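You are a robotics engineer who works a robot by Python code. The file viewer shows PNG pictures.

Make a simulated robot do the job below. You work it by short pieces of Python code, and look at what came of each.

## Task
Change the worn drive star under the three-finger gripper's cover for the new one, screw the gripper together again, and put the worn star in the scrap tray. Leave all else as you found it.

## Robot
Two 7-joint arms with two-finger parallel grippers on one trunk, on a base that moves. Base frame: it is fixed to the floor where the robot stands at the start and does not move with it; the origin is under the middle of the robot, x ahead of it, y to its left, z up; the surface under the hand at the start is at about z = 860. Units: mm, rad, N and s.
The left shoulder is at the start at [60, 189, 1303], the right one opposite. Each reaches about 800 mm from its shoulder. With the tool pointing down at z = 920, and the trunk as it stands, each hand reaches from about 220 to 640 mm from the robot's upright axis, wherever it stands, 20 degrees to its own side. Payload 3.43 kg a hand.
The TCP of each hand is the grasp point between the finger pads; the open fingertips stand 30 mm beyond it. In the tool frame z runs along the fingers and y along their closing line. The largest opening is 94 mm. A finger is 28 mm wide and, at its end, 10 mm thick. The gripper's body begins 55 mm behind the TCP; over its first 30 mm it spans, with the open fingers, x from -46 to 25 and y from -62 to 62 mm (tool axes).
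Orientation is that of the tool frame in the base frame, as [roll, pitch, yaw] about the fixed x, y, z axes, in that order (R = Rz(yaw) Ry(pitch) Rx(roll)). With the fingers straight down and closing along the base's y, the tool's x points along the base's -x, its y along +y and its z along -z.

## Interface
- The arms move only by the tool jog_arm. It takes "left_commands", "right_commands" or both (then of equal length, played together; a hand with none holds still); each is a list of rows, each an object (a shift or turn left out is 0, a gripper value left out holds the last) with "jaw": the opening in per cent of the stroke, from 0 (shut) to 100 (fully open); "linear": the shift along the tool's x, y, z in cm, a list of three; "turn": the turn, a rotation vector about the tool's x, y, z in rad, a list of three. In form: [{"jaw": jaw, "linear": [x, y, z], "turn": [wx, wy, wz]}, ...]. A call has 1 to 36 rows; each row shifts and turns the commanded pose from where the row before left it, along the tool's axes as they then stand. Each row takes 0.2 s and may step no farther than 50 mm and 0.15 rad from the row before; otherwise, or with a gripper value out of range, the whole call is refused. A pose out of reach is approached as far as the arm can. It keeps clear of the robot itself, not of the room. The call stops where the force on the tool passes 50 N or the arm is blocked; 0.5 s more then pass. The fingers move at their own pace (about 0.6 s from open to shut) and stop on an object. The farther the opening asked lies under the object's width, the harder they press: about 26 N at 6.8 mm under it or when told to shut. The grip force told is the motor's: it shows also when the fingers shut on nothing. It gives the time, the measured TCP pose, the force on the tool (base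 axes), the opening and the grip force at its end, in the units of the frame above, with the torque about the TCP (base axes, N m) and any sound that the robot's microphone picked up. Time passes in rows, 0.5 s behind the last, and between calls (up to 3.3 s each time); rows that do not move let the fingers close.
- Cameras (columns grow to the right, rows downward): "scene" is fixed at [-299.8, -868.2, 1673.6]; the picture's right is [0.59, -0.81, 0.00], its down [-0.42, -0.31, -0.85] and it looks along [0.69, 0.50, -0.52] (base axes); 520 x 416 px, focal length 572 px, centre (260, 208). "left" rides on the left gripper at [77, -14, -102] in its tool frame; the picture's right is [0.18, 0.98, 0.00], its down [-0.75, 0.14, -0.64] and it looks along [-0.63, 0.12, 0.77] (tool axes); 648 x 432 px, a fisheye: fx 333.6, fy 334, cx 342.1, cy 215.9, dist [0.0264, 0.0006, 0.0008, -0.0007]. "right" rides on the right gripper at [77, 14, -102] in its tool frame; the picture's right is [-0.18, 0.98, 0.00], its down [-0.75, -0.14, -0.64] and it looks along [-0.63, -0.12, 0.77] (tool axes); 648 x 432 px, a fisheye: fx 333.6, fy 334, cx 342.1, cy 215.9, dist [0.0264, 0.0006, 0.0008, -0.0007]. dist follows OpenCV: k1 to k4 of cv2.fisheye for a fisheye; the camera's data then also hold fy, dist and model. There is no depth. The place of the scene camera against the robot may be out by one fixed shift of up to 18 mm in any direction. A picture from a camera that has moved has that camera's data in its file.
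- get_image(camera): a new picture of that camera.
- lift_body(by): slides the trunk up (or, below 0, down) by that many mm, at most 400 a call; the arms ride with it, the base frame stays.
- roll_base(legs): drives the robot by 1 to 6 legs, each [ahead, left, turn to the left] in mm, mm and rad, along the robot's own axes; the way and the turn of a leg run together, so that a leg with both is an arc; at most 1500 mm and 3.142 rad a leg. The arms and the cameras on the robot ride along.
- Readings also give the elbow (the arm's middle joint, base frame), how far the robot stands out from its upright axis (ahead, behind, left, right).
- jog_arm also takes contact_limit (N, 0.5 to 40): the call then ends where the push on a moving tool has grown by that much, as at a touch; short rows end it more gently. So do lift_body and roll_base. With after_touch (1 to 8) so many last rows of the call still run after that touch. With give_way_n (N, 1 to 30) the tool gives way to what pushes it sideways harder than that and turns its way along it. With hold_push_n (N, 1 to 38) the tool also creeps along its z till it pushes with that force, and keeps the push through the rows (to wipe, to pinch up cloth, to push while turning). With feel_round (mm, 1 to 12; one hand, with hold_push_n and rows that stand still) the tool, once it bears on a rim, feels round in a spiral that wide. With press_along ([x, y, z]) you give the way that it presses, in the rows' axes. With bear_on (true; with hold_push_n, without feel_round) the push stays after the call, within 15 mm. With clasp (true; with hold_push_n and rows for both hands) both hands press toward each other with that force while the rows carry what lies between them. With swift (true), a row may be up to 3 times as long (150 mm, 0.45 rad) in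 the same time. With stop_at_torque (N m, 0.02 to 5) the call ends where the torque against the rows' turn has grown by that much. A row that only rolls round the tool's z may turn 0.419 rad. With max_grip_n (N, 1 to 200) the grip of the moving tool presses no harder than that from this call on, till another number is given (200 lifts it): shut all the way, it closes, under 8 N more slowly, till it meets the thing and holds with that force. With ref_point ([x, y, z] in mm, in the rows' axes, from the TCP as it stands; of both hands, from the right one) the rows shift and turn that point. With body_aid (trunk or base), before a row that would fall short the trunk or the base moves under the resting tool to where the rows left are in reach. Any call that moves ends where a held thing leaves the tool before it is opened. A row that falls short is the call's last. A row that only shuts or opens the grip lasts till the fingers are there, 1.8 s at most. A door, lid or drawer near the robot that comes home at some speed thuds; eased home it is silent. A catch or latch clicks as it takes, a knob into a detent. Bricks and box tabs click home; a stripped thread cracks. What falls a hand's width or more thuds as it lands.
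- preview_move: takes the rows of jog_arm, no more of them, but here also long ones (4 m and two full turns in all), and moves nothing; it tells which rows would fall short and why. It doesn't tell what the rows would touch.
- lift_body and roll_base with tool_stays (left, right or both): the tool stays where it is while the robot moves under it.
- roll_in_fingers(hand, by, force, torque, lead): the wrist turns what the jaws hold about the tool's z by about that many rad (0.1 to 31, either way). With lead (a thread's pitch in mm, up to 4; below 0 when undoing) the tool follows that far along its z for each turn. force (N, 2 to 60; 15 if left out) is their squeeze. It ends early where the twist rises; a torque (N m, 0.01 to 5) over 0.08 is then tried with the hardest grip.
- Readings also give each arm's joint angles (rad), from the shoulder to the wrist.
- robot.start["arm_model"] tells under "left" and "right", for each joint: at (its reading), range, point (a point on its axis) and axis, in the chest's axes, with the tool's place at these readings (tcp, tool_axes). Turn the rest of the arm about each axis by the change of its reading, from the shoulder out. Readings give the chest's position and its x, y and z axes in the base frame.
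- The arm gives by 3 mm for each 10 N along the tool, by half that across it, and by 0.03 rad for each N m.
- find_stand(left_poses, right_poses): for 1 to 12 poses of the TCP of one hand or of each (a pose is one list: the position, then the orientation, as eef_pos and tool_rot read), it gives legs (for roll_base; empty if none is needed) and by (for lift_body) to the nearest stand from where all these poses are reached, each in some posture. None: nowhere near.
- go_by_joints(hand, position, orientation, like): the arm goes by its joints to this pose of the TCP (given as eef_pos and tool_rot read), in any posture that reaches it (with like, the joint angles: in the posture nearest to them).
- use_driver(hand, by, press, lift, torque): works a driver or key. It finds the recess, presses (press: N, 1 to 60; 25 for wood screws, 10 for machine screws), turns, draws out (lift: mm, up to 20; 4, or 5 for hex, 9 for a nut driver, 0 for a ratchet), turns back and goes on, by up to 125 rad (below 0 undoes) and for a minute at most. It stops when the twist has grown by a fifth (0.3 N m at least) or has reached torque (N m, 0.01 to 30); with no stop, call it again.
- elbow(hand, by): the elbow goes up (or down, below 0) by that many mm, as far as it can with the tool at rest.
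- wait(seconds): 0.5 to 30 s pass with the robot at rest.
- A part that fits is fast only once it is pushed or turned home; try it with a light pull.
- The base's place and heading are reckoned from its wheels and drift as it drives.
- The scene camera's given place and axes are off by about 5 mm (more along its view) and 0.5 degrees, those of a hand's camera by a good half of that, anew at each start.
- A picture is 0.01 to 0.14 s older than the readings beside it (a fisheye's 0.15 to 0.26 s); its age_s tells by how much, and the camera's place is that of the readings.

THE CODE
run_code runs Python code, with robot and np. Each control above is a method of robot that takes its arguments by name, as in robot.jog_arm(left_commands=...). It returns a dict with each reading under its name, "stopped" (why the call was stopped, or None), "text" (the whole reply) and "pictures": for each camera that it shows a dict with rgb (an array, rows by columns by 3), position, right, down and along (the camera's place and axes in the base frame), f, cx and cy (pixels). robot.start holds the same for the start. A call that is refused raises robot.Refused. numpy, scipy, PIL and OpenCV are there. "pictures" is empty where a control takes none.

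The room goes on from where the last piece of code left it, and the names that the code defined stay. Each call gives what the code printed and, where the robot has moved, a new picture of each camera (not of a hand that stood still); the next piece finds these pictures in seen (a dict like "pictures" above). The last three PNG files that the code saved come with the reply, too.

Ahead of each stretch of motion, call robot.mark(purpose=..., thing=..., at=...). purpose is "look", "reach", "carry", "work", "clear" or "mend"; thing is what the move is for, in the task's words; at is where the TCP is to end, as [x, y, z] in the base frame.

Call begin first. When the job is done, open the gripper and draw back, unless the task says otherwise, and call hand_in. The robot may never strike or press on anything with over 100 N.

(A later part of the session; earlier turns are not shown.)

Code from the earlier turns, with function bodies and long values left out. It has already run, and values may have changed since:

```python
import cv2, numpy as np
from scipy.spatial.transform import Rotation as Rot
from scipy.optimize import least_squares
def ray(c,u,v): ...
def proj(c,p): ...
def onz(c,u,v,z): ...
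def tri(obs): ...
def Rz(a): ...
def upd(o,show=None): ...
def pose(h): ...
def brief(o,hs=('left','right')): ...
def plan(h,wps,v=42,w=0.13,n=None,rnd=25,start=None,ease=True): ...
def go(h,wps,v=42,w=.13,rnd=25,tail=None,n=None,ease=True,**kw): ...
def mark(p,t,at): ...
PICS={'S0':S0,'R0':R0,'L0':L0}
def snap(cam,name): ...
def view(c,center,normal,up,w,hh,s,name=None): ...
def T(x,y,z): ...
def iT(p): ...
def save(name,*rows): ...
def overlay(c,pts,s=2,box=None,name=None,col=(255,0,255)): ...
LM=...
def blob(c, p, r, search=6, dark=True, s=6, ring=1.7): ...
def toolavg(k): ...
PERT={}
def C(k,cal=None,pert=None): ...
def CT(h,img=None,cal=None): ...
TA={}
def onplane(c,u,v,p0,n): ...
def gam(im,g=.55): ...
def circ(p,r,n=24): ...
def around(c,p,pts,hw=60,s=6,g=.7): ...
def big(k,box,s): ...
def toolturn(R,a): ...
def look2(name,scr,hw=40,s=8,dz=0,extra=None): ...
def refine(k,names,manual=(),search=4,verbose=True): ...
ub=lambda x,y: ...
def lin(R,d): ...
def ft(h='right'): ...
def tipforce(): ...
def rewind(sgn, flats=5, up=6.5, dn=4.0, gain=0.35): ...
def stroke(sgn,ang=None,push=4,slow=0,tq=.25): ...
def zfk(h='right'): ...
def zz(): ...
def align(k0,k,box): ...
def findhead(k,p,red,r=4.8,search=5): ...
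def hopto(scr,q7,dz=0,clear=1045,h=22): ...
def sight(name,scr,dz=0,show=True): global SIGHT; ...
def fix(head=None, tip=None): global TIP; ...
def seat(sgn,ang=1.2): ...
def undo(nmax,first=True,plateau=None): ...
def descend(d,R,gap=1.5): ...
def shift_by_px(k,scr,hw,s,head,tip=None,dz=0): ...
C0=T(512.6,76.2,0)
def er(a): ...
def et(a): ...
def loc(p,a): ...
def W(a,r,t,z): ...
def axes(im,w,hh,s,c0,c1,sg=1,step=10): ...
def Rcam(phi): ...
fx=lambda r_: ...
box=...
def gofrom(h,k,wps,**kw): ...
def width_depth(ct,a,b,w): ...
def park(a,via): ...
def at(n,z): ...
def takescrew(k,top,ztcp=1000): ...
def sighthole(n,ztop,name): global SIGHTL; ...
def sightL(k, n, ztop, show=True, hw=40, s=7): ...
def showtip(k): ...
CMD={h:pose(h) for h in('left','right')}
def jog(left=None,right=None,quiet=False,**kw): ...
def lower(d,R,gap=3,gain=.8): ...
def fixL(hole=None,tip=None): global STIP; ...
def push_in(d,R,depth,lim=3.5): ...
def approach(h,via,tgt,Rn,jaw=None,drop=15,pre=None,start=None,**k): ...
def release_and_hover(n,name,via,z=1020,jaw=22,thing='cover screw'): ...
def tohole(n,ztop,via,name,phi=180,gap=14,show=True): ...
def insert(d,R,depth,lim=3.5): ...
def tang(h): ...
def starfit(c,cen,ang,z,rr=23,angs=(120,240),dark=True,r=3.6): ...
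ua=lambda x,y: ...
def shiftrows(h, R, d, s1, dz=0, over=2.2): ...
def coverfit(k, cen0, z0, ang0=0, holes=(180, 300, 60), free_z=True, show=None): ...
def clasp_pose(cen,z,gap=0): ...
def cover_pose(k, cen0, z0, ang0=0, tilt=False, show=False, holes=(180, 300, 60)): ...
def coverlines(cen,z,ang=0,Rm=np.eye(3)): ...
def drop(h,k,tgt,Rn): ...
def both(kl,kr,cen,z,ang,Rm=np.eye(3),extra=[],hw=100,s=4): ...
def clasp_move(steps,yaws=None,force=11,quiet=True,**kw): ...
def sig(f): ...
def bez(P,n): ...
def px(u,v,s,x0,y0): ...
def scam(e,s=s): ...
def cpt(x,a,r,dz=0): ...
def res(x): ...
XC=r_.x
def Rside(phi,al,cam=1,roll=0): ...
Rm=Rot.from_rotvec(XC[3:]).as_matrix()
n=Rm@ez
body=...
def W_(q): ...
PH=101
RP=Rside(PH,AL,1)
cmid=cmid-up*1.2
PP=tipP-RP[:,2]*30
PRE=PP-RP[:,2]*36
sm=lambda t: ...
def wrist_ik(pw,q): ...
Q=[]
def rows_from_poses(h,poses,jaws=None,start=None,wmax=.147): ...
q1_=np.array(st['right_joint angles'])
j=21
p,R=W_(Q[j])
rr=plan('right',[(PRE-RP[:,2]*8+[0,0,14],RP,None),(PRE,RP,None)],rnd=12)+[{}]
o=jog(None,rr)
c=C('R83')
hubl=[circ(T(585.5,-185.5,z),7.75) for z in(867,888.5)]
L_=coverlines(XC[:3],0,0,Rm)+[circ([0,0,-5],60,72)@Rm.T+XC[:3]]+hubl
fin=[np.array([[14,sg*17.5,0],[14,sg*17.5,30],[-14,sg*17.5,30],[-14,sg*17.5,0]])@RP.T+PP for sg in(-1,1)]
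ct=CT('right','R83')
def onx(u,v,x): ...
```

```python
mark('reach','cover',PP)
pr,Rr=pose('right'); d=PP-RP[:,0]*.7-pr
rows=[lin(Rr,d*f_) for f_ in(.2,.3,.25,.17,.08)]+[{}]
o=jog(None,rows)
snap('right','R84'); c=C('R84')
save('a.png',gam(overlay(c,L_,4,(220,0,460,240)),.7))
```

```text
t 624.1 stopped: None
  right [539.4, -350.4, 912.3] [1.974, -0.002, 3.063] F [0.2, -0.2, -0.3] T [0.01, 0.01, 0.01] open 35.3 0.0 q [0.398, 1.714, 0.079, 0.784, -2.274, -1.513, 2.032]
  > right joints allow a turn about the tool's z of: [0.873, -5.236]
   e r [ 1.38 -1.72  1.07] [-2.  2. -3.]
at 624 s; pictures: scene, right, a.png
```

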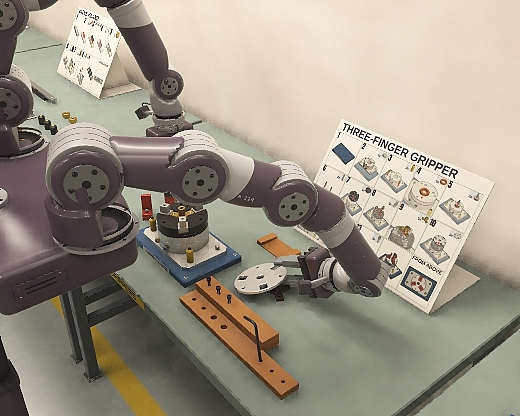

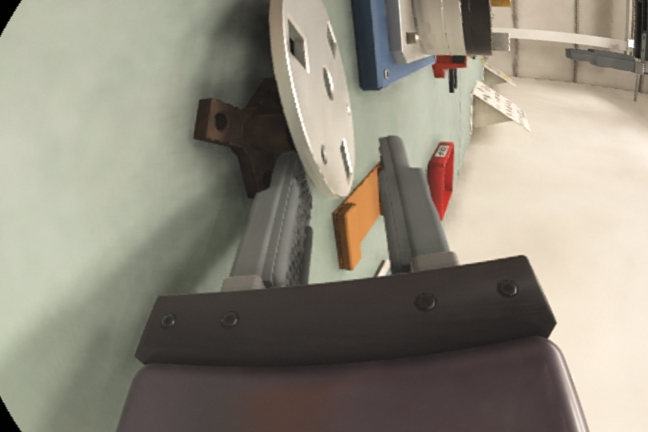

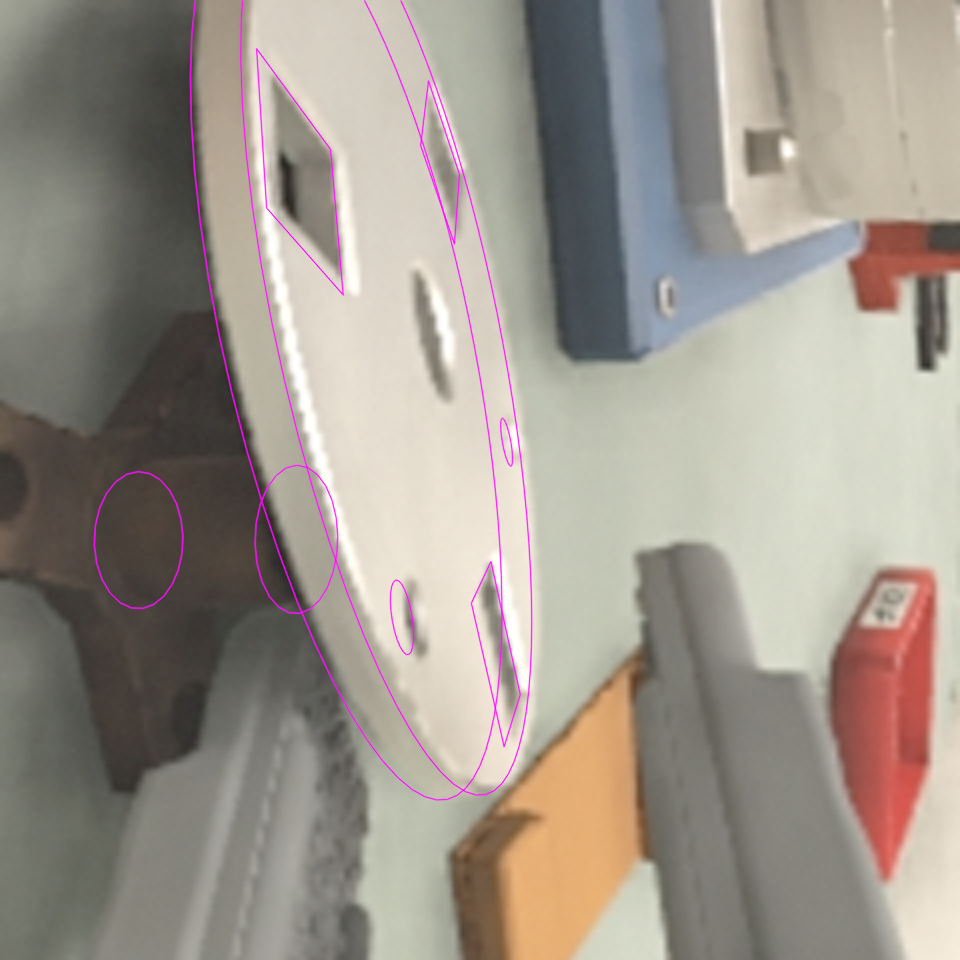

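```python
pr,Rr=pose('right')
rows=[{'linear':[0,-.05,.2],'jaw':30},{'jaw':23},{'jaw':17},{'jaw':11},{'jaw':0},{},{}]
o=jog(None,rows,max_grip_n=200); ft()
snap('right','R85'); snap('left','L85'); c=C('R85')
save('a.png',[big('R85',(220,0,460,240),3),big('L85',(280,170,440,330),4)[:720,:640] if False else cv2.resize(big('L85',(280,170,440,330),4),(720,720))])
```

```text
t 626.7 stopped: None
  right [540.0, -347.4, 909.6] [1.967, -0.001, 3.065] F [0.1, -0.4, 0.9] T [0.22, 0.02, -0.02] open 5.9 25.6 q [0.394, 1.735, 0.07, 0.764, -2.269, -1.525, 2.037]
  > right joints allow a turn about the tool's z of: [0.873, -5.236]
   e r [ 1.48 -0.28 -0.39] [ 5.  2. -1.]
   F tool [-0.13  0.68 -0.71] T tool [-0.22 -0.    0.04] q7 2.037 z 909.6 open 5.9
at 627 s; pictures: scene, right, a.png
```

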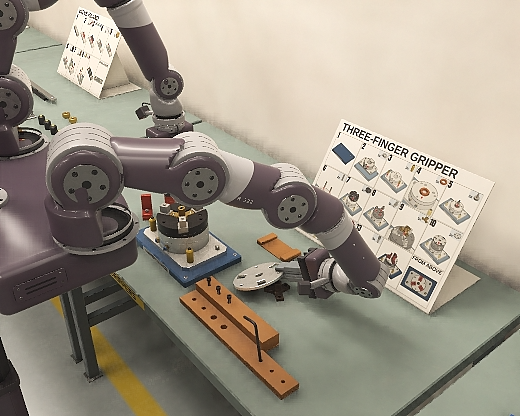

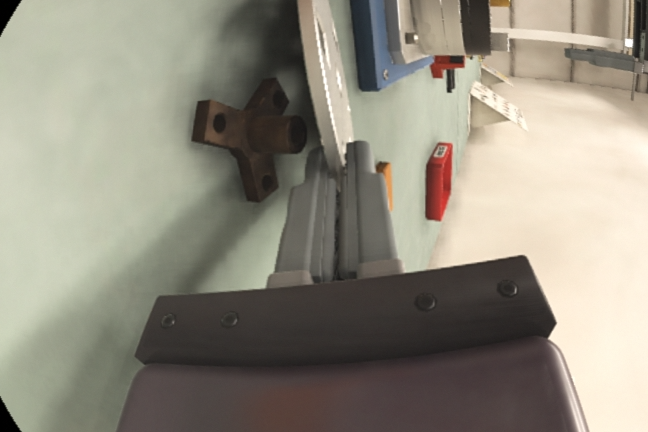

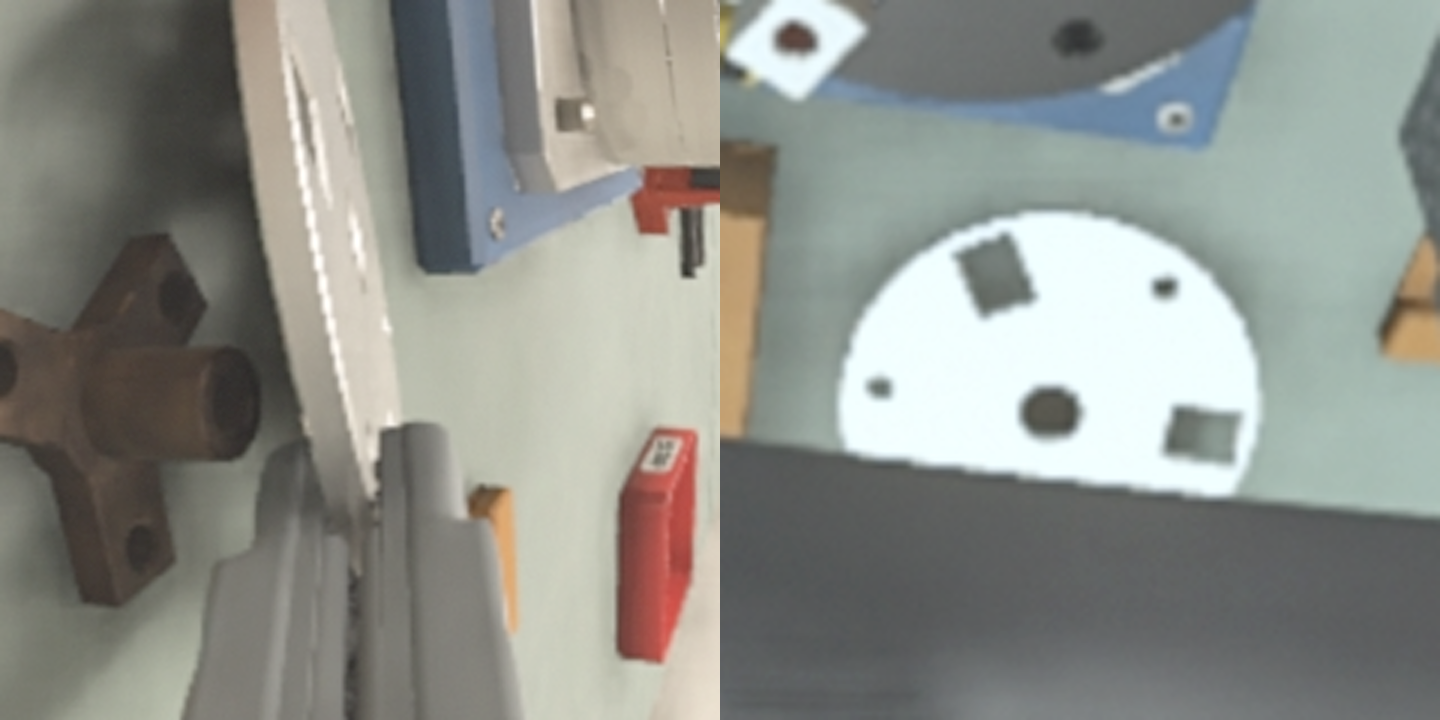

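```python
pr,Rr=pose('right')
mark('carry','cover',pr+[0,0,45])
R1=Rside(PH,14,1)
o=go('right',[(pr+[0,0,18],Rr,None),(pr+T(-3,3,45),R1,None)],v=14,w=.06,rnd=8,tail=[{},{}]); ft()
snap('right','R86'); snap('left','L86'); snap('scene','S86')
refine('L86',['B2','B3','bL','bR','bF','gL'])
save('a.png',[big('R86',(220,0,460,240),3),cv2.resize(big('L86',(280,170,440,330),4),(720,720))])
```

```text
t 628.4 stopped: None
  right [538.8, -342.9, 955.0] [1.827, -0.001, 3.066] F [0.1, -0.4, -1.4] T [-0.1, -0.02, 0.02] open 5.9 25.8 q [0.405, 1.681, 0.082, 0.819, -2.218, -1.649, 2.023]
  > right joints allow a turn about the tool's z of: [0.873, -5.236]
   e r [2.22 0.52 0.04] [-7.  1. -0.]
   F tool [-0.13 -1.45 -0.02] T tool [ 0.1   0.01 -0.03] q7 2.023 z 955.0 open 5.9
L86 B2 [-0.86  3.17] 24 False; L86 B3 [-1.46  3.45] 23 False; L86 bL [-0.92  2.34] 117 True; L86 bR [-0.89  2.4 ] 142 True; L86 bF [-1.31  2.64] 141 True; L86 gL [-0.94  2.77] 30 True; 
L86 pert [ 0.26 -2.46  0.32] [-0.55 -0.28 -0.27] res [[-0.0, -0.2], [-0.0, -0.2], [0.3, 0.2], [-0.2, 0.5]]
at 628 s; pictures: scene, right, a.png
```

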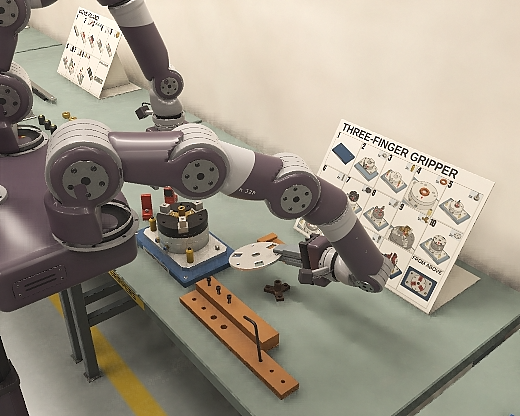

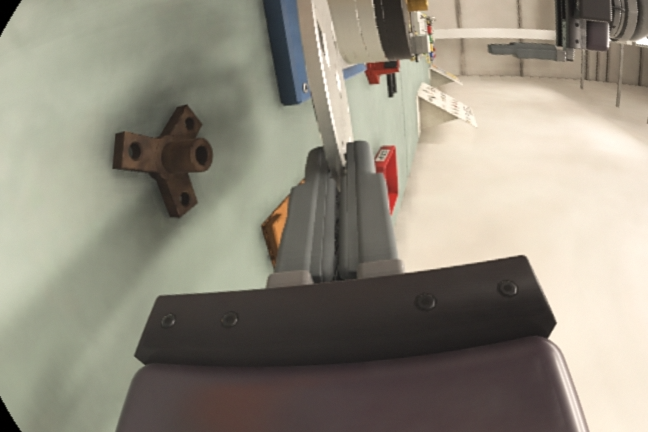

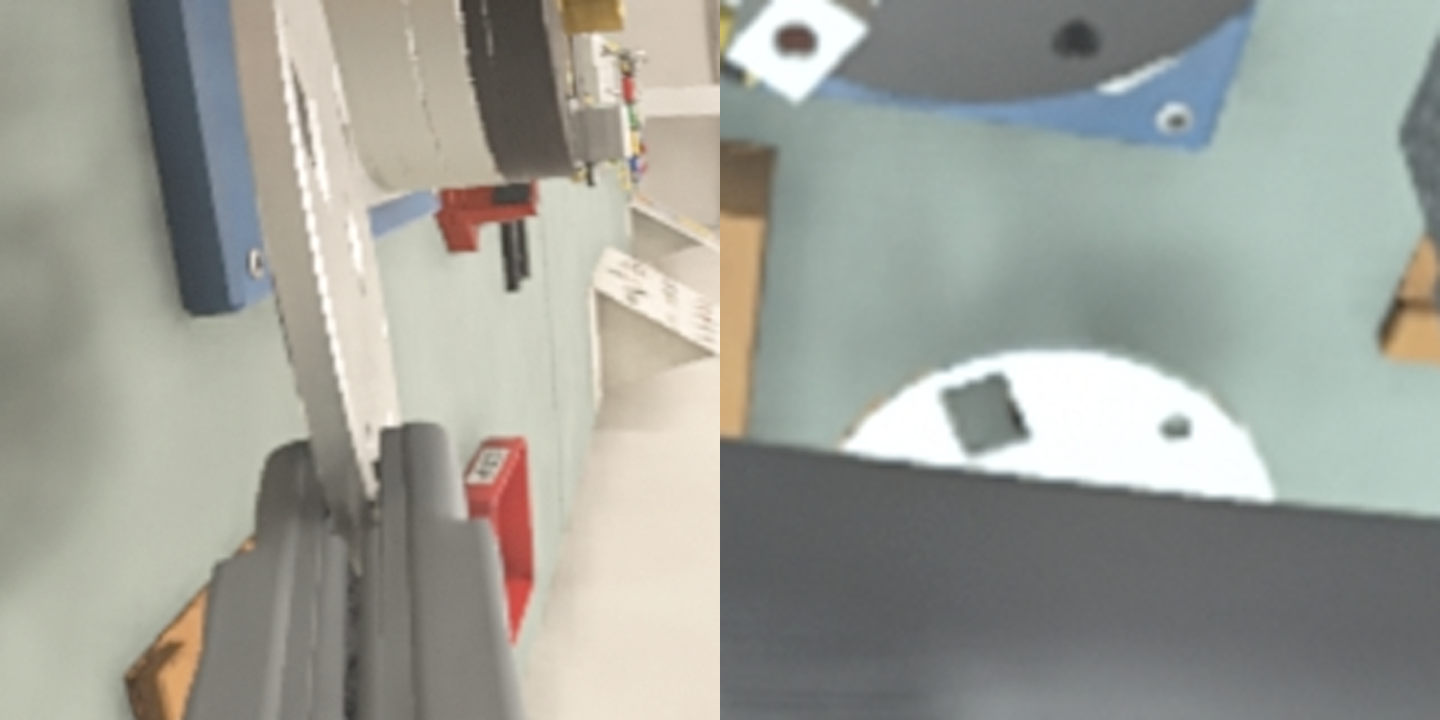

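```python
refine('L85',['B2','B3','bL','bR','bF','gL'],verbose=False)
def spot(c,p,nrm,hx,hy,ax,search=5,s=6,round_=False):
    # centre of a dark spot (disc or rectangle) on the plane through p
    half=search+max(hx,hy)+4
    im=view(c,p,nrm,ax,2*half,2*half,s).astype(np.float32).mean(2)
    n_=int((max(hx,hy)+2.5)*s); yy,xx=np.mgrid[-n_:n_+1,-n_:n_+1]/s
    d=np.hypot(xx,yy)-hx if round_ else np.maximum(np.abs(yy)-hx,np.abs(xx)-hy)
    a=np.clip(-d*s/3+.5,0,1)*(d>-3); b=np.clip((2.2-d)*s/3+.5,0,1)-np.clip(-d*s/3+.5,0,1)
    m=cv2.filter2D(im,-1,(b/b.sum()-a/a.sum()).astype(np.float32))
    Y,X=np.mgrid[:m.shape[0],:m.shape[1]]; m[np.hypot(X/s-half,Y/s-half)>search]=-1e9
    i,j=np.unravel_index(m.argmax(),m.shape)
    nn=nrm/np.linalg.norm(nrm); u=ax-nn*(ax@nn); u/=np.linalg.norm(u); r_=np.cross(u,nn)
    return p+u*(half-i/s)+r_*(j/s-half),m.max()
def coverfit(c,cen,Rc,feats,it=2,search=5):
    for _ in range(it):
        A=[];b=[]
        for a,r in feats:
            p=cen+Rc@(er(a)*r)
            q,sc=spot(c,p,Rc[:,2],*((8.3,8.3) if r==0 else (3,3) if r>46 else (10.5,9)),Rc@er(a),search,round_=r!=45)
            dq=Rc.T@(q-p); v=er(a)*r
            A+=[[1,0,-v[1]],[0,1,v[0]]]; b+=[dq[0],dq[1]]
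        x=np.linalg.lstsq(np.array(A),np.array(b),rcond=None)[0]
        cen=cen+Rc@[x[0],x[1],0]; Rc=Rc@Rz(x[2])
    print('  res',(np.array(b)-np.array(A)@x).round(2)); return cen,Rc
p5,R5=C('R85')['tool']
nrm=R5[:,1]; Rc=Rot.align_vectors([nrm],[n])[0].as_matrix()@Rm
c5=cmid-nrm*((cmid-p5)@nrm-3)
c5,Rc=coverfit(C('L85'),c5,Rc,[(0,0),(60,48.55),(180,48.55),(0,45),(120,45)])
CIN=(R5.T@(c5-p5),R5.T@Rc); print('centre in tool',CIN[0])
def handfor(top,Rcov=np.eye(3)):
    R=Rcov@CIN[1].T; return top-R@CIN[0],R
pH,RH=handfor(C0+[0,0,997]); print(iT(pH),iT(RH[:,2]),np.degrees(np.arctan2(*iT(RH[:,2])[1::-1])))
save('a.png',overlay(C('L85'),coverlines(c5,0,0,Rc),7,(295,205,425,300)))
pr,Rr=pose('right')
rr=plan('right',[(pr+T(-10,15,52),Rside(PH,4,1),None),(pH+[0,0,18]+T(12,-45,0),RH,None),(pH+[0,0,16],RH,None),(pH+[0,0,8],RH,None)],v=26,w=.08,rnd=25)+[lin(RH,[0,0,-5]),lin(RH,[0,0,-3]),{}]
print(len(rr),robot.preview_move(right_commands=[r_ or {'linear':[0,0,0]} for r_ in rr])['text'])
p,R=pr,Rr
for r_ in rr[:-1]:
    p=p+R@np.array(r_['linear'])*10; R=R@Rot.from_rotvec(r_.get('turn',[0,0,0])).as_matrix(); cc=p+R@CIN[0]
    print(iT(cc).round(),round(float((cc+(circ([0,0,-6],60,36)@(R@CIN[1]).T))[:,2].min())),end=' | ')
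```

```text
res [ 0.03  0.29  0.44  0.49 -0.23 -0.16 -0.53 -0.01  0.29 -0.62]
centre in tool [32.21  3.   64.81]
[555.34  17.8  994.  ] [-0.17  0.99 -0.  ] 99.77249371428663
15 every row is in reach
[ 564. -128.  956.] 937 | [ 560. -121.  982.] 967 | [ 556. -110. 1001.] 991 | [ 550.  -86. 1007.] 998 | [ 545.  -63. 1009.] 1000 | [ 540.  -38. 1010.] 1002 | [ 534.  -14. 1012.] 1005 | [ 529.    9. 1014.] 1007 | [ 524.   33. 1015.] 1009 | [ 518.   57. 1014.] 1008 | [ 513.   75. 1013.] 1007 | [ 513.   76. 1005.] 999 | [ 513.   76. 1000.] 994 | [513.  76. 997.] 991 |
at 628 s; pictures: scene, a.png
```

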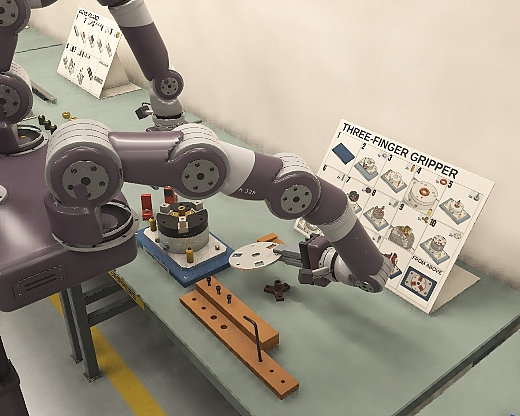

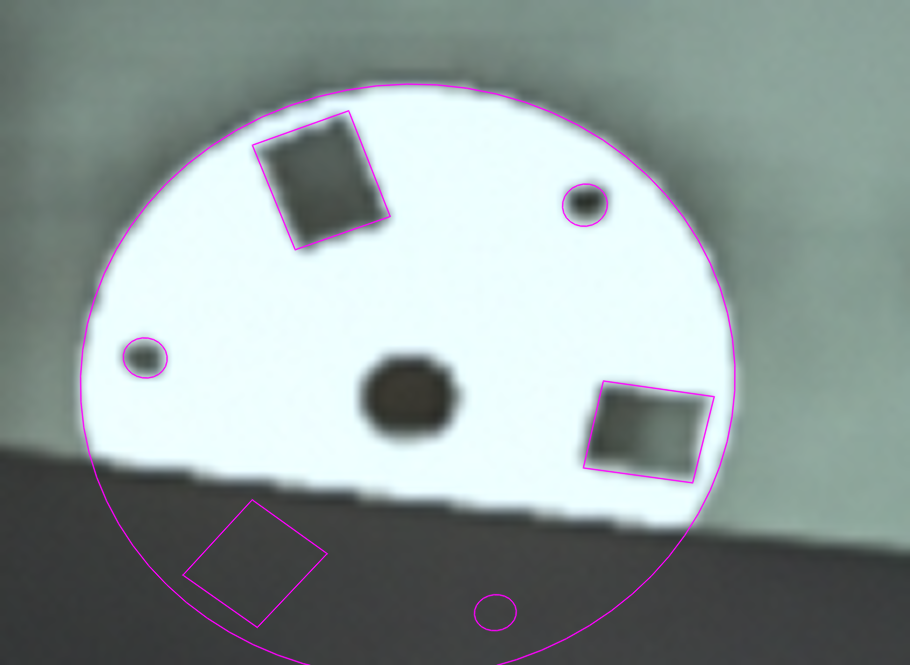

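```python
mark('carry','cover',pH-[0,0,19])
o=jog(None,rr); ft()
snap('right','R87'); snap('left','L87')
save('a.png',[big('R87',(220,0,460,240),3),big('L87',(220,0,460,240),3)])
```

```text
t 631.9 stopped: None
  right [541.2, -130.6, 994.4] [1.571, -0.003, 3.047] F [0.1, 0.1, -1.3] T [-0.15, -0.03, 0.01] open 5.9 25.9 q [-0.023, 1.438, 0.328, 1.22, -1.728, -1.593, 1.724]
  > right joints allow a turn about the tool's z of: [1.222, -4.887]
   e r [ 3.41  0.37 -0.94] [-8.  4.  3.]
   F tool [-0.09 -1.3   0.11] T tool [ 0.15  0.01 -0.04] q7 1.724 z 994.4 open 5.9
at 632 s; pictures: scene, right, a.png
```

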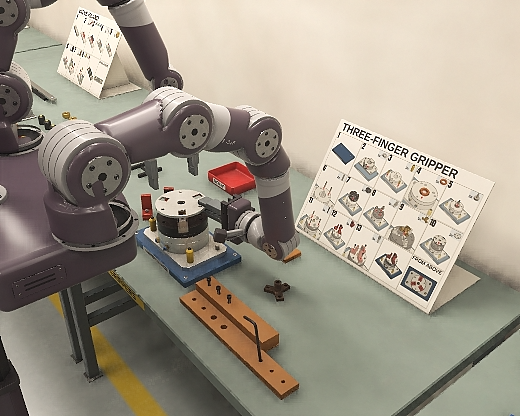

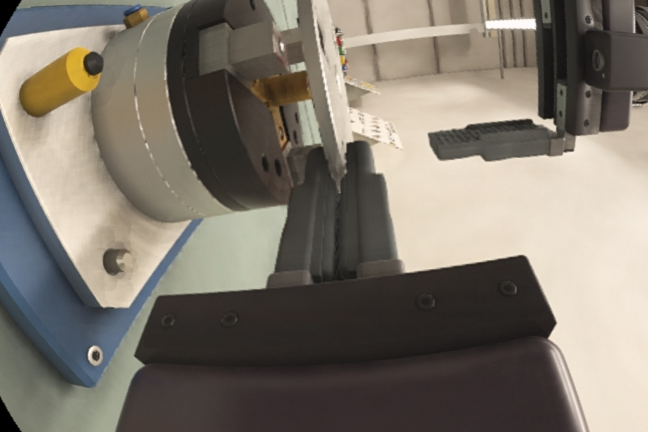

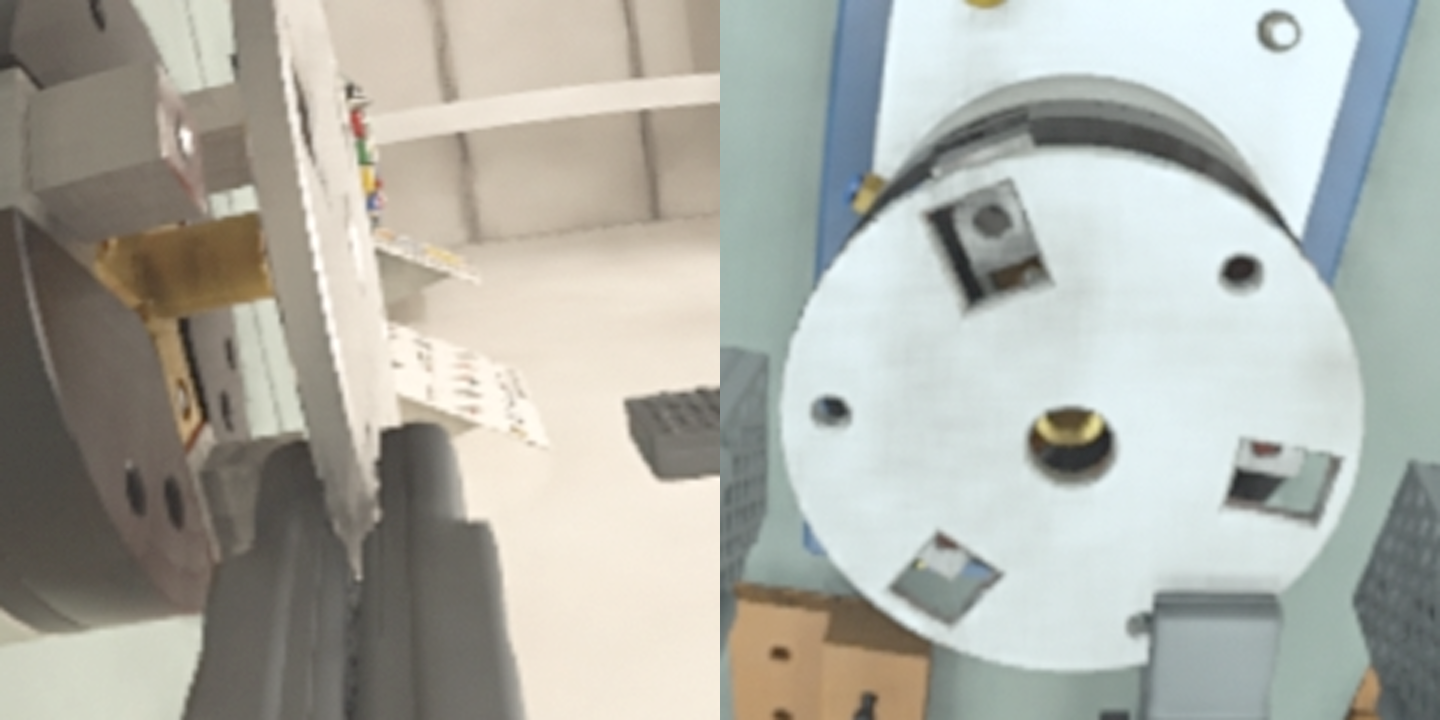

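```python
from scipy.ndimage import map_coordinates
def track(ka,kb,uv,hw=9,sr=5,s=6):
    g=lambda k:cv2.resize(PICS[k]['rgb'].astype(np.float32).mean(2),None,fx=s,fy=s,interpolation=cv2.INTER_CUBIC)
    A,B=g(ka),g(kb); out=[]
    for u,v in uv:
        u=int(round(u));v=int(round(v))
        t=A[(v-hw)*s:(v+hw)*s,(u-hw)*s:(u+hw)*s]; w_=B[max(0,v-hw-sr)*s:(v+hw+sr)*s,(u-hw-sr)*s:(u+hw+sr)*s]
        m=cv2.matchTemplate(w_,t,cv2.TM_CCOEFF_NORMED); i,j=np.unravel_index(m.argmax(),m.shape)
        out.append((u,v,u+j/s-sr,max(0,v-hw-sr)+hw+i/s,m.max()))
    return out
def refine_by(ka,kb,pts,**k):
    ca=C(ka); tr=track(ka,kb,[p_[:2] for p_ in pts],**k); P_=np.array([onz(ca,t[0],t[1],p_[2]) for t,p_ in zip(tr,pts)]); U=np.array([t[2:4] for t in tr])
    TA[kb]=toolavg(kb)
    f=lambda e:np.r_[((proj(C(kb,None,e),P_)-U)/.2).ravel(),e[:3]/1.5,e[3:]/.002]
    PERT[kb]=least_squares(f,np.zeros(6),x_scale=[1,1,1,.002,.002,.002],loss='soft_l1').x
    print('shifts',[(round(t[2]-t[0],1),round(t[3]-t[1],1),round(float(t[4]),2)) for t in tr],'res',np.round(proj(C(kb),P_)-U,1).tolist())
refine('L86',['B2','B3','bL','bR','bF','gL','gN','gR'],search=5,verbose=False)
PTS=[(406,12,897),(267,64,905),(240,218,873),(266,238,908),(612,22,885),(340,32,925)]
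refine_by('L86','L87',PTS)
def edgefit(c,top,Rc,skip=(),zs=.5,ts=.004):
    g=c['rgb'].astype(float).mean(2); E=[]
    for a in np.arange(0,360,6):
        if 292<a<345: continue
        E.append((er(a)*60,er(a)))
    for a in(0,120,240):
        for t_ in(-5,0,5): E+= [(er(a)*34.5+et(a)*t_,er(a)),(er(a)*55.5+et(a)*t_,-er(a))]
        for r_ in(39,45,51): E+= [(er(a)*r_+et(a)*9,-et(a)),(er(a)*r_-et(a)*9,et(a))]
    for a in np.arange(0,360,24): E.append((er(a)*8.5,-er(a)))
    for a0 in(60,180):
        for a in np.arange(0,360,45): E.append((er(a0)*48.55+er(a)*3.6,-er(a)))
    P_=np.array([e[0] for e in E]); N_=np.array([e[1] for e in E]); t0,R0=top.copy(),Rc.copy(); x=np.zeros(7)
    for it,sr in enumerate((4,2.2,1.8)):
        R=Rot.from_rotvec(x[3:6]).as_matrix()@R0; t=t0+x[:3]; ss=np.arange(-sr,sr+.01,.1); U=[];ok=[]
        for p_,n_ in zip(P_,N_):
            uv=proj(c,(p_+ss[:,None]*n_)@R.T+t); v=map_coordinates(g,[uv[:,1],uv[:,0]],order=3,mode='nearest'); d=-np.gradient(v,ss); i=d.argmax()
            U.append(uv[i]); ok.append(d[i]>14 and 0<i<len(ss)-1)
        U=np.array(U); ok=np.array(ok)
        def f(x):
            R=Rot.from_rotvec(x[3:6]).as_matrix()@R0; t=t0+x[:3]
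            q=np.array([R.T@(onplane(c,*u,t,R[:,2])-t) for u in U[ok]])
            return np.r_[(((q-P_[ok])*N_[ok]).sum(1)-x[6])/.3,x[2]/zs,x[3:5]/ts]
        r_=least_squares(f,x,loss='soft_l1',x_scale=[1,1,1,.01,.01,.01,1]); x=r_.x
    R=Rot.from_rotvec(x[3:6]).as_matrix()@R0; print('edges',ok.sum(),'rms',np.sqrt(np.mean(r_.fun**2))*.3,'bias',x[6],'move',iT(x[:3]),iT(x[3:6])*1000)
    return t0+x[:3],R
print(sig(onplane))
p7,R7=C('R87')['tool']; top=p7+R7@CIN[0]; Rc=R7@CIN[1]
print('by hand',iT(top-C0),iT(Rot.from_matrix(Rc).as_rotvec())*1000)
top2,Rc2=edgefit(C('L87'),top,Rc)
print('by picture',iT(top2-C0),iT(Rot.from_matrix(Rc2).as_rotvec())*1000)
lm=[LM[k] for k in('bL','bR','bF')]+[circ(C0+[0,0,980],7.75)]
save('a.png',overlay(C('L87'),coverlines(top2,0,0,Rc2)+lm+[circ([0,0,0],8.5)@Rc2.T+top2],5,(230,30,450,240)))
```

```text
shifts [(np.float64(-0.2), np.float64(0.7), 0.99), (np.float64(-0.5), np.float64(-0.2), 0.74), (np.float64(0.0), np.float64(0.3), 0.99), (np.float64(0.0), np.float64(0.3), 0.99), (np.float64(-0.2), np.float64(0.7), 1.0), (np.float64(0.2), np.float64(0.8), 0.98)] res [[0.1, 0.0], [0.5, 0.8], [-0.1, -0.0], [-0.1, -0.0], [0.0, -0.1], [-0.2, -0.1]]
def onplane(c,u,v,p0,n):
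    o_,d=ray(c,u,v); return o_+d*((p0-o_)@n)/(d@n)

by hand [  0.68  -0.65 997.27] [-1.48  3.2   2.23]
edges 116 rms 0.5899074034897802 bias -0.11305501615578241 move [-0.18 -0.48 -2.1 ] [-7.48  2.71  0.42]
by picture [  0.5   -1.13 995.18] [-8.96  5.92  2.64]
at 632 s; pictures: a.png
```

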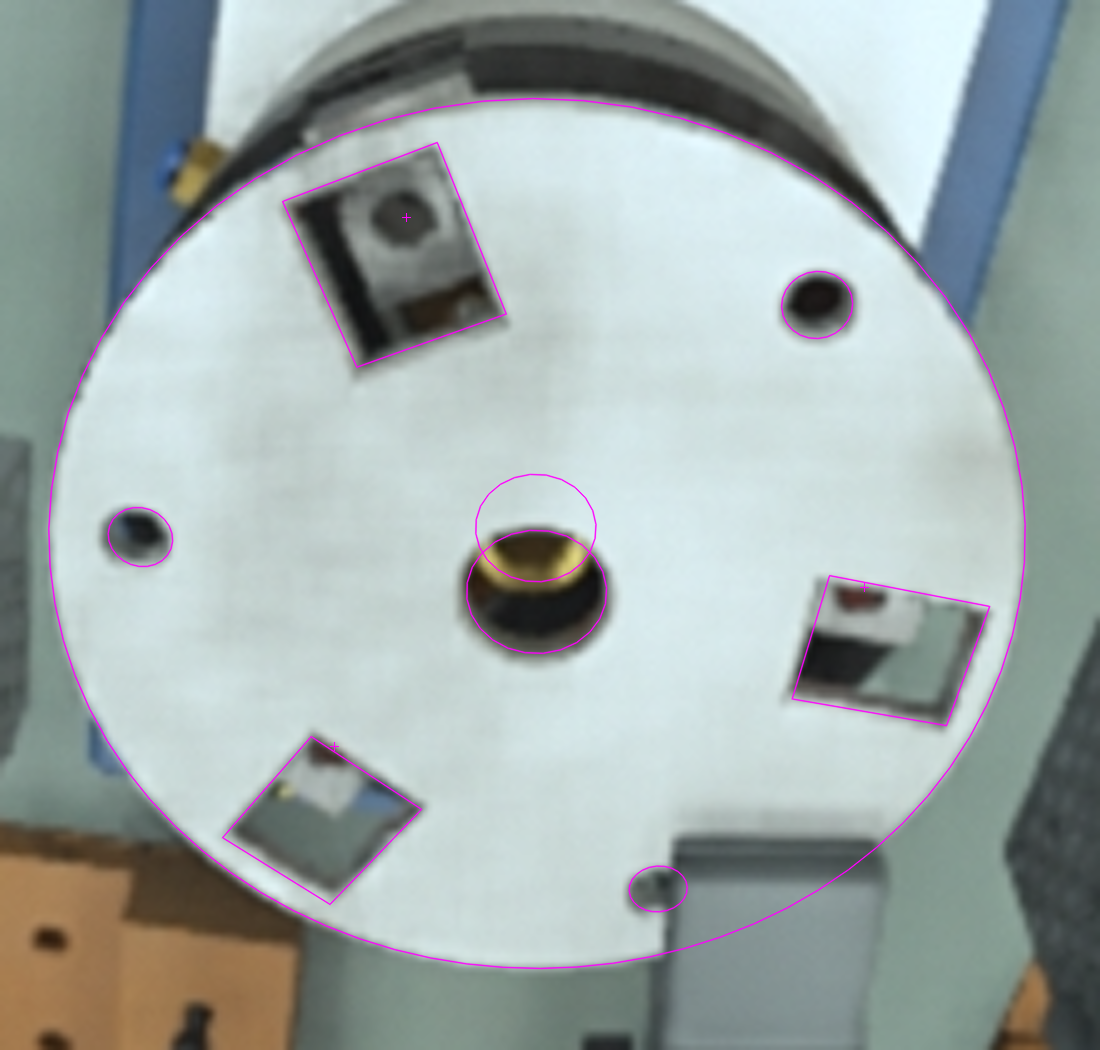

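```python
refine('R87',['B3','gR'],search=4)
c=C('R87'); p7,R7=c['tool']
ctop=lambda t,R:[circ([0,0,z],60,90)@R.T+t for z in(0,-6)]
hs=[circ(C0+[0,0,962.5],60,90),circ(C0+[0,0,980],7.75)]+[box(a,35.6,52.6,8,980) for a in(0,120,240)]+[LM['B3'],LM['nutR'],LM['gR'],LM['bR']]
t_=p7+R7@CIN[0]; print(iT(t_-C0))
save('a.png',gam(overlay(c,ctop(t_,R7@CIN[1])+hs,5,(170,0,400,220)),.7))
```

```text
R87 B3 [1.45 1.48] 51 True; R87 gR [ 0.44 -0.22] 24 False; 
R87 pert [-0.91 -0.7  -0.95] [-0.12  0.39 -0.21] res [[-0.2, 0.0]]
[  0.    -1.55 996.33]
at 632 s; pictures: a.png
```

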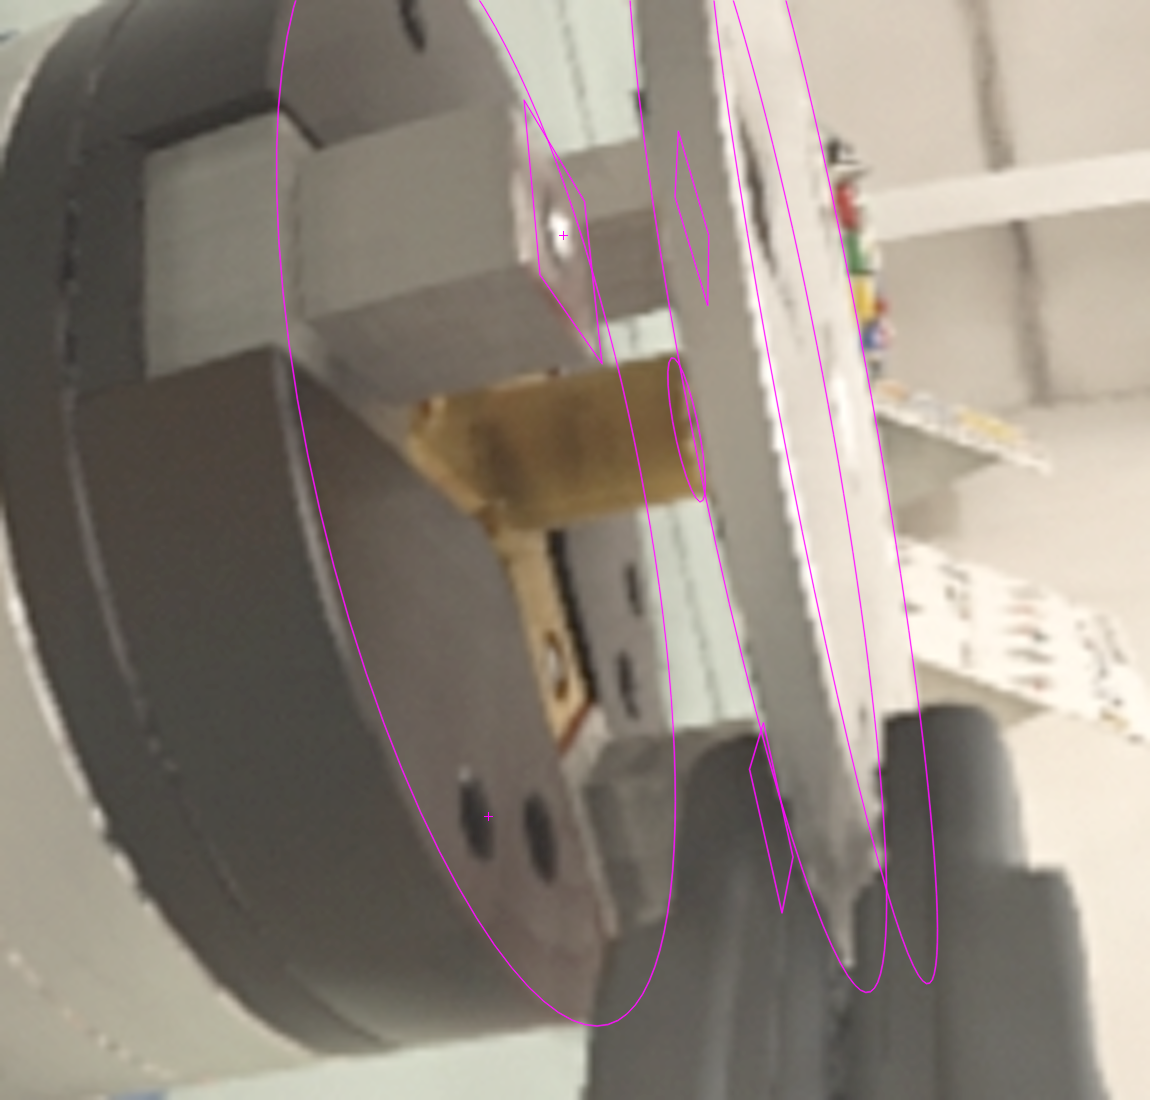

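```python
pr,Rr=pose('right')
rows=[lin(Rr,T(-.4,.4,-3.5)),lin(Rr,[0,0,-3]),lin(Rr,[0,0,-1.5]),{}]
o=jog(None,rows); ft()
snap('right','R88'); snap('left','L88')
refine_by('L86','L88',[PTS[i] for i in(0,2,3,4,5)])
p7,R7=C('R88')['tool']; top=p7+R7@CIN[0]; Rc=R7@CIN[1]
print('by hand',iT(top-C0),iT(Rot.from_matrix(Rc).as_rotvec())*1000)
top2,Rc2=edgefit(C('L88'),top,Rc,zs=.1,ts=.001)
print('by picture',iT(top2-C0),iT(Rot.from_matrix(Rc2).as_rotvec())*1000)
lm=[LM[k] for k in('bL','bR','bF')]+[circ(C0+[0,0,980],7.75)]+[box(a,35.6,52.6,8,980) for a in(0,120,240)]
save('a.png',overlay(C('L88'),coverlines(top2,0,0,Rc2)+lm+[circ([0,0,0],8.5)@Rc2.T+top2],6,(240,35,440,215)))
save('b.png',big('L88',(240,35,440,215),6))
```

```text
t 632.8 stopped: None
  right [542.0, -129.6, 986.7] [1.571, -0.003, 3.047] F [0.7, 0.7, -1.4] T [-0.09, -0.06, -0.04] open 5.9 26.0 q [-0.021, 1.466, 0.323, 1.196, -1.73, -1.595, 1.726]
  > right joints allow a turn about the tool's z of: [1.222, -4.887]
   e r [ 4.28  1.09 -0.65] [-8.  4.  3.]
   F tool [-0.63 -1.4   0.76] T tool [ 0.08 -0.04 -0.07] q7 1.726 z 986.7 open 5.9
shifts [(np.float64(-0.3), np.float64(0.7), 0.99), (np.float64(-0.2), np.float64(0.3), 0.99), (np.float64(-0.2), np.float64(0.3), 0.99), (np.float64(-0.2), np.float64(0.5), 1.0), (np.float64(1.0), np.float64(0.8), 0.98)] res [[0.2, 0.0], [0.1, -0.0], [0.1, 0.0], [-0.0, 0.1], [-1.1, -0.1]]
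by hand [  0.31  -0.44 989.39] [-0.47  3.25  2.87]
edges 114 rms 0.646216828256193 bias -0.12225086242994908 move [-0.53 -1.1  -0.97] [-0.53  0.41  1.44]
by picture [ -0.22  -1.54 988.43] [-1.    3.66  4.31]
at 633 s; pictures: scene, right, a.png, b.png
```

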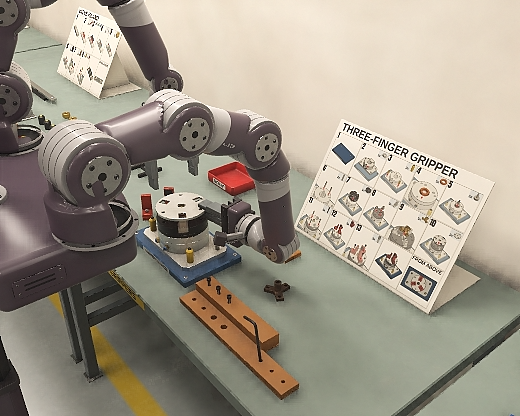

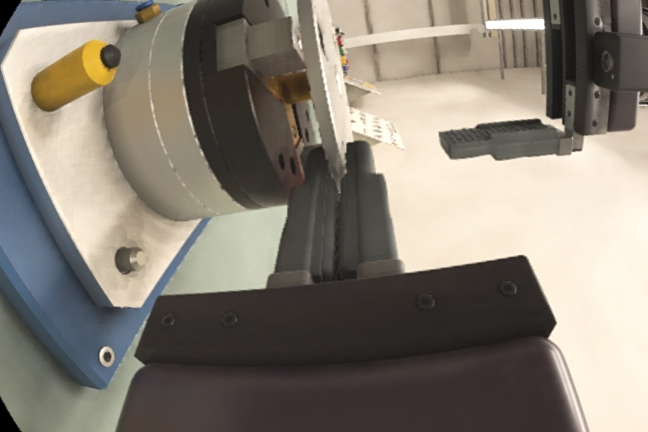

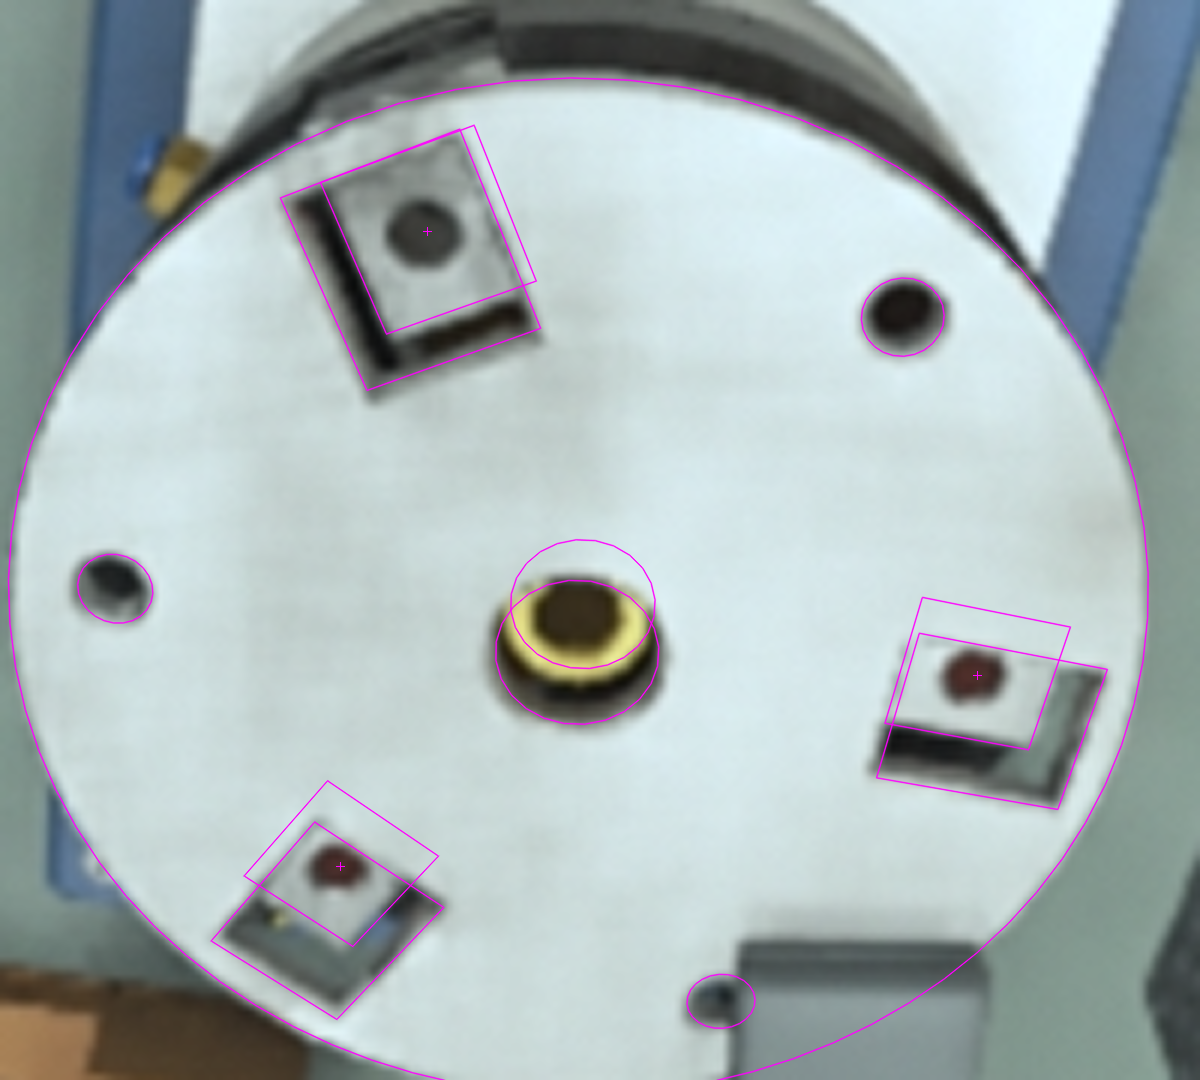

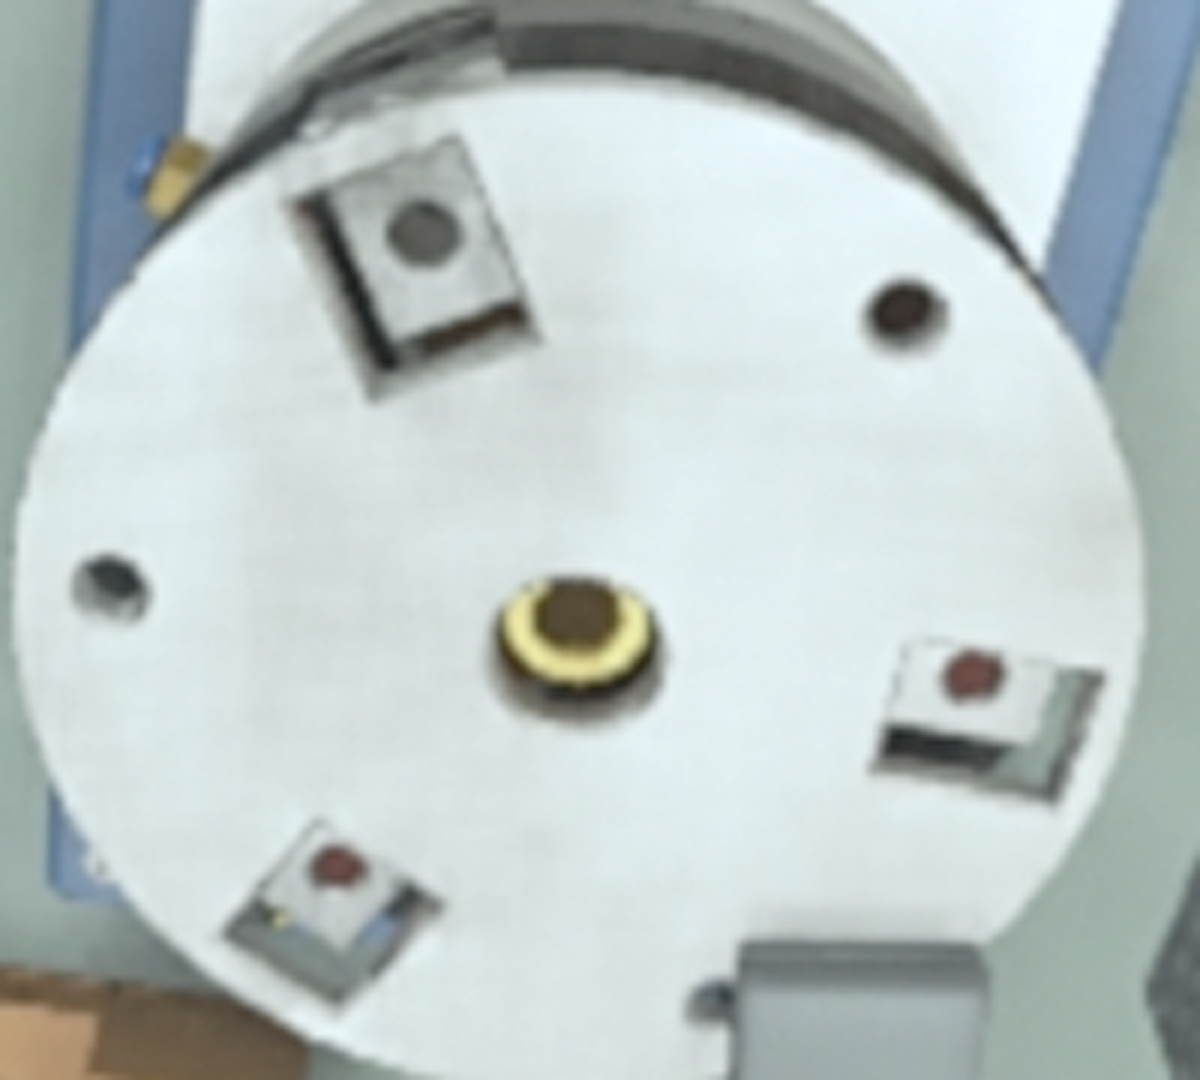

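```python
refine('R81',['B2','B3','nutR','bL','bR','gL','gR'],verbose=False)
obs=[]
for k in('L81','R81','L82'):
    c=C(k); uv,q,sc=blob(c,C0+[0,0,981],4.3,5,True,ring=1.7); obs.append((c,*uv)); print(k,iT(q-C0),sc)
p,r_=tri(obs); print(iT(p-C0),r_)
HUBP=p
save('a.png',[around(C(k),p,[circ(p,7.75),circ(C0+[0,0,980],7.75)],30,7) for k in('L81','R81','L82')])
```

```text
L81 [  0.07  -1.22 981.  ] 84.72342
R81 [ -0.18   1.13 981.  ] 132.63817
L82 [ -0.13  -0.69 981.  ] 132.15315
[ -0.18  -0.09 982.06] [array([-0.2,  0.1]), array([-0.2,  0. ]), array([ 0.1, -0.1])]
at 633 s; pictures: a.png
```

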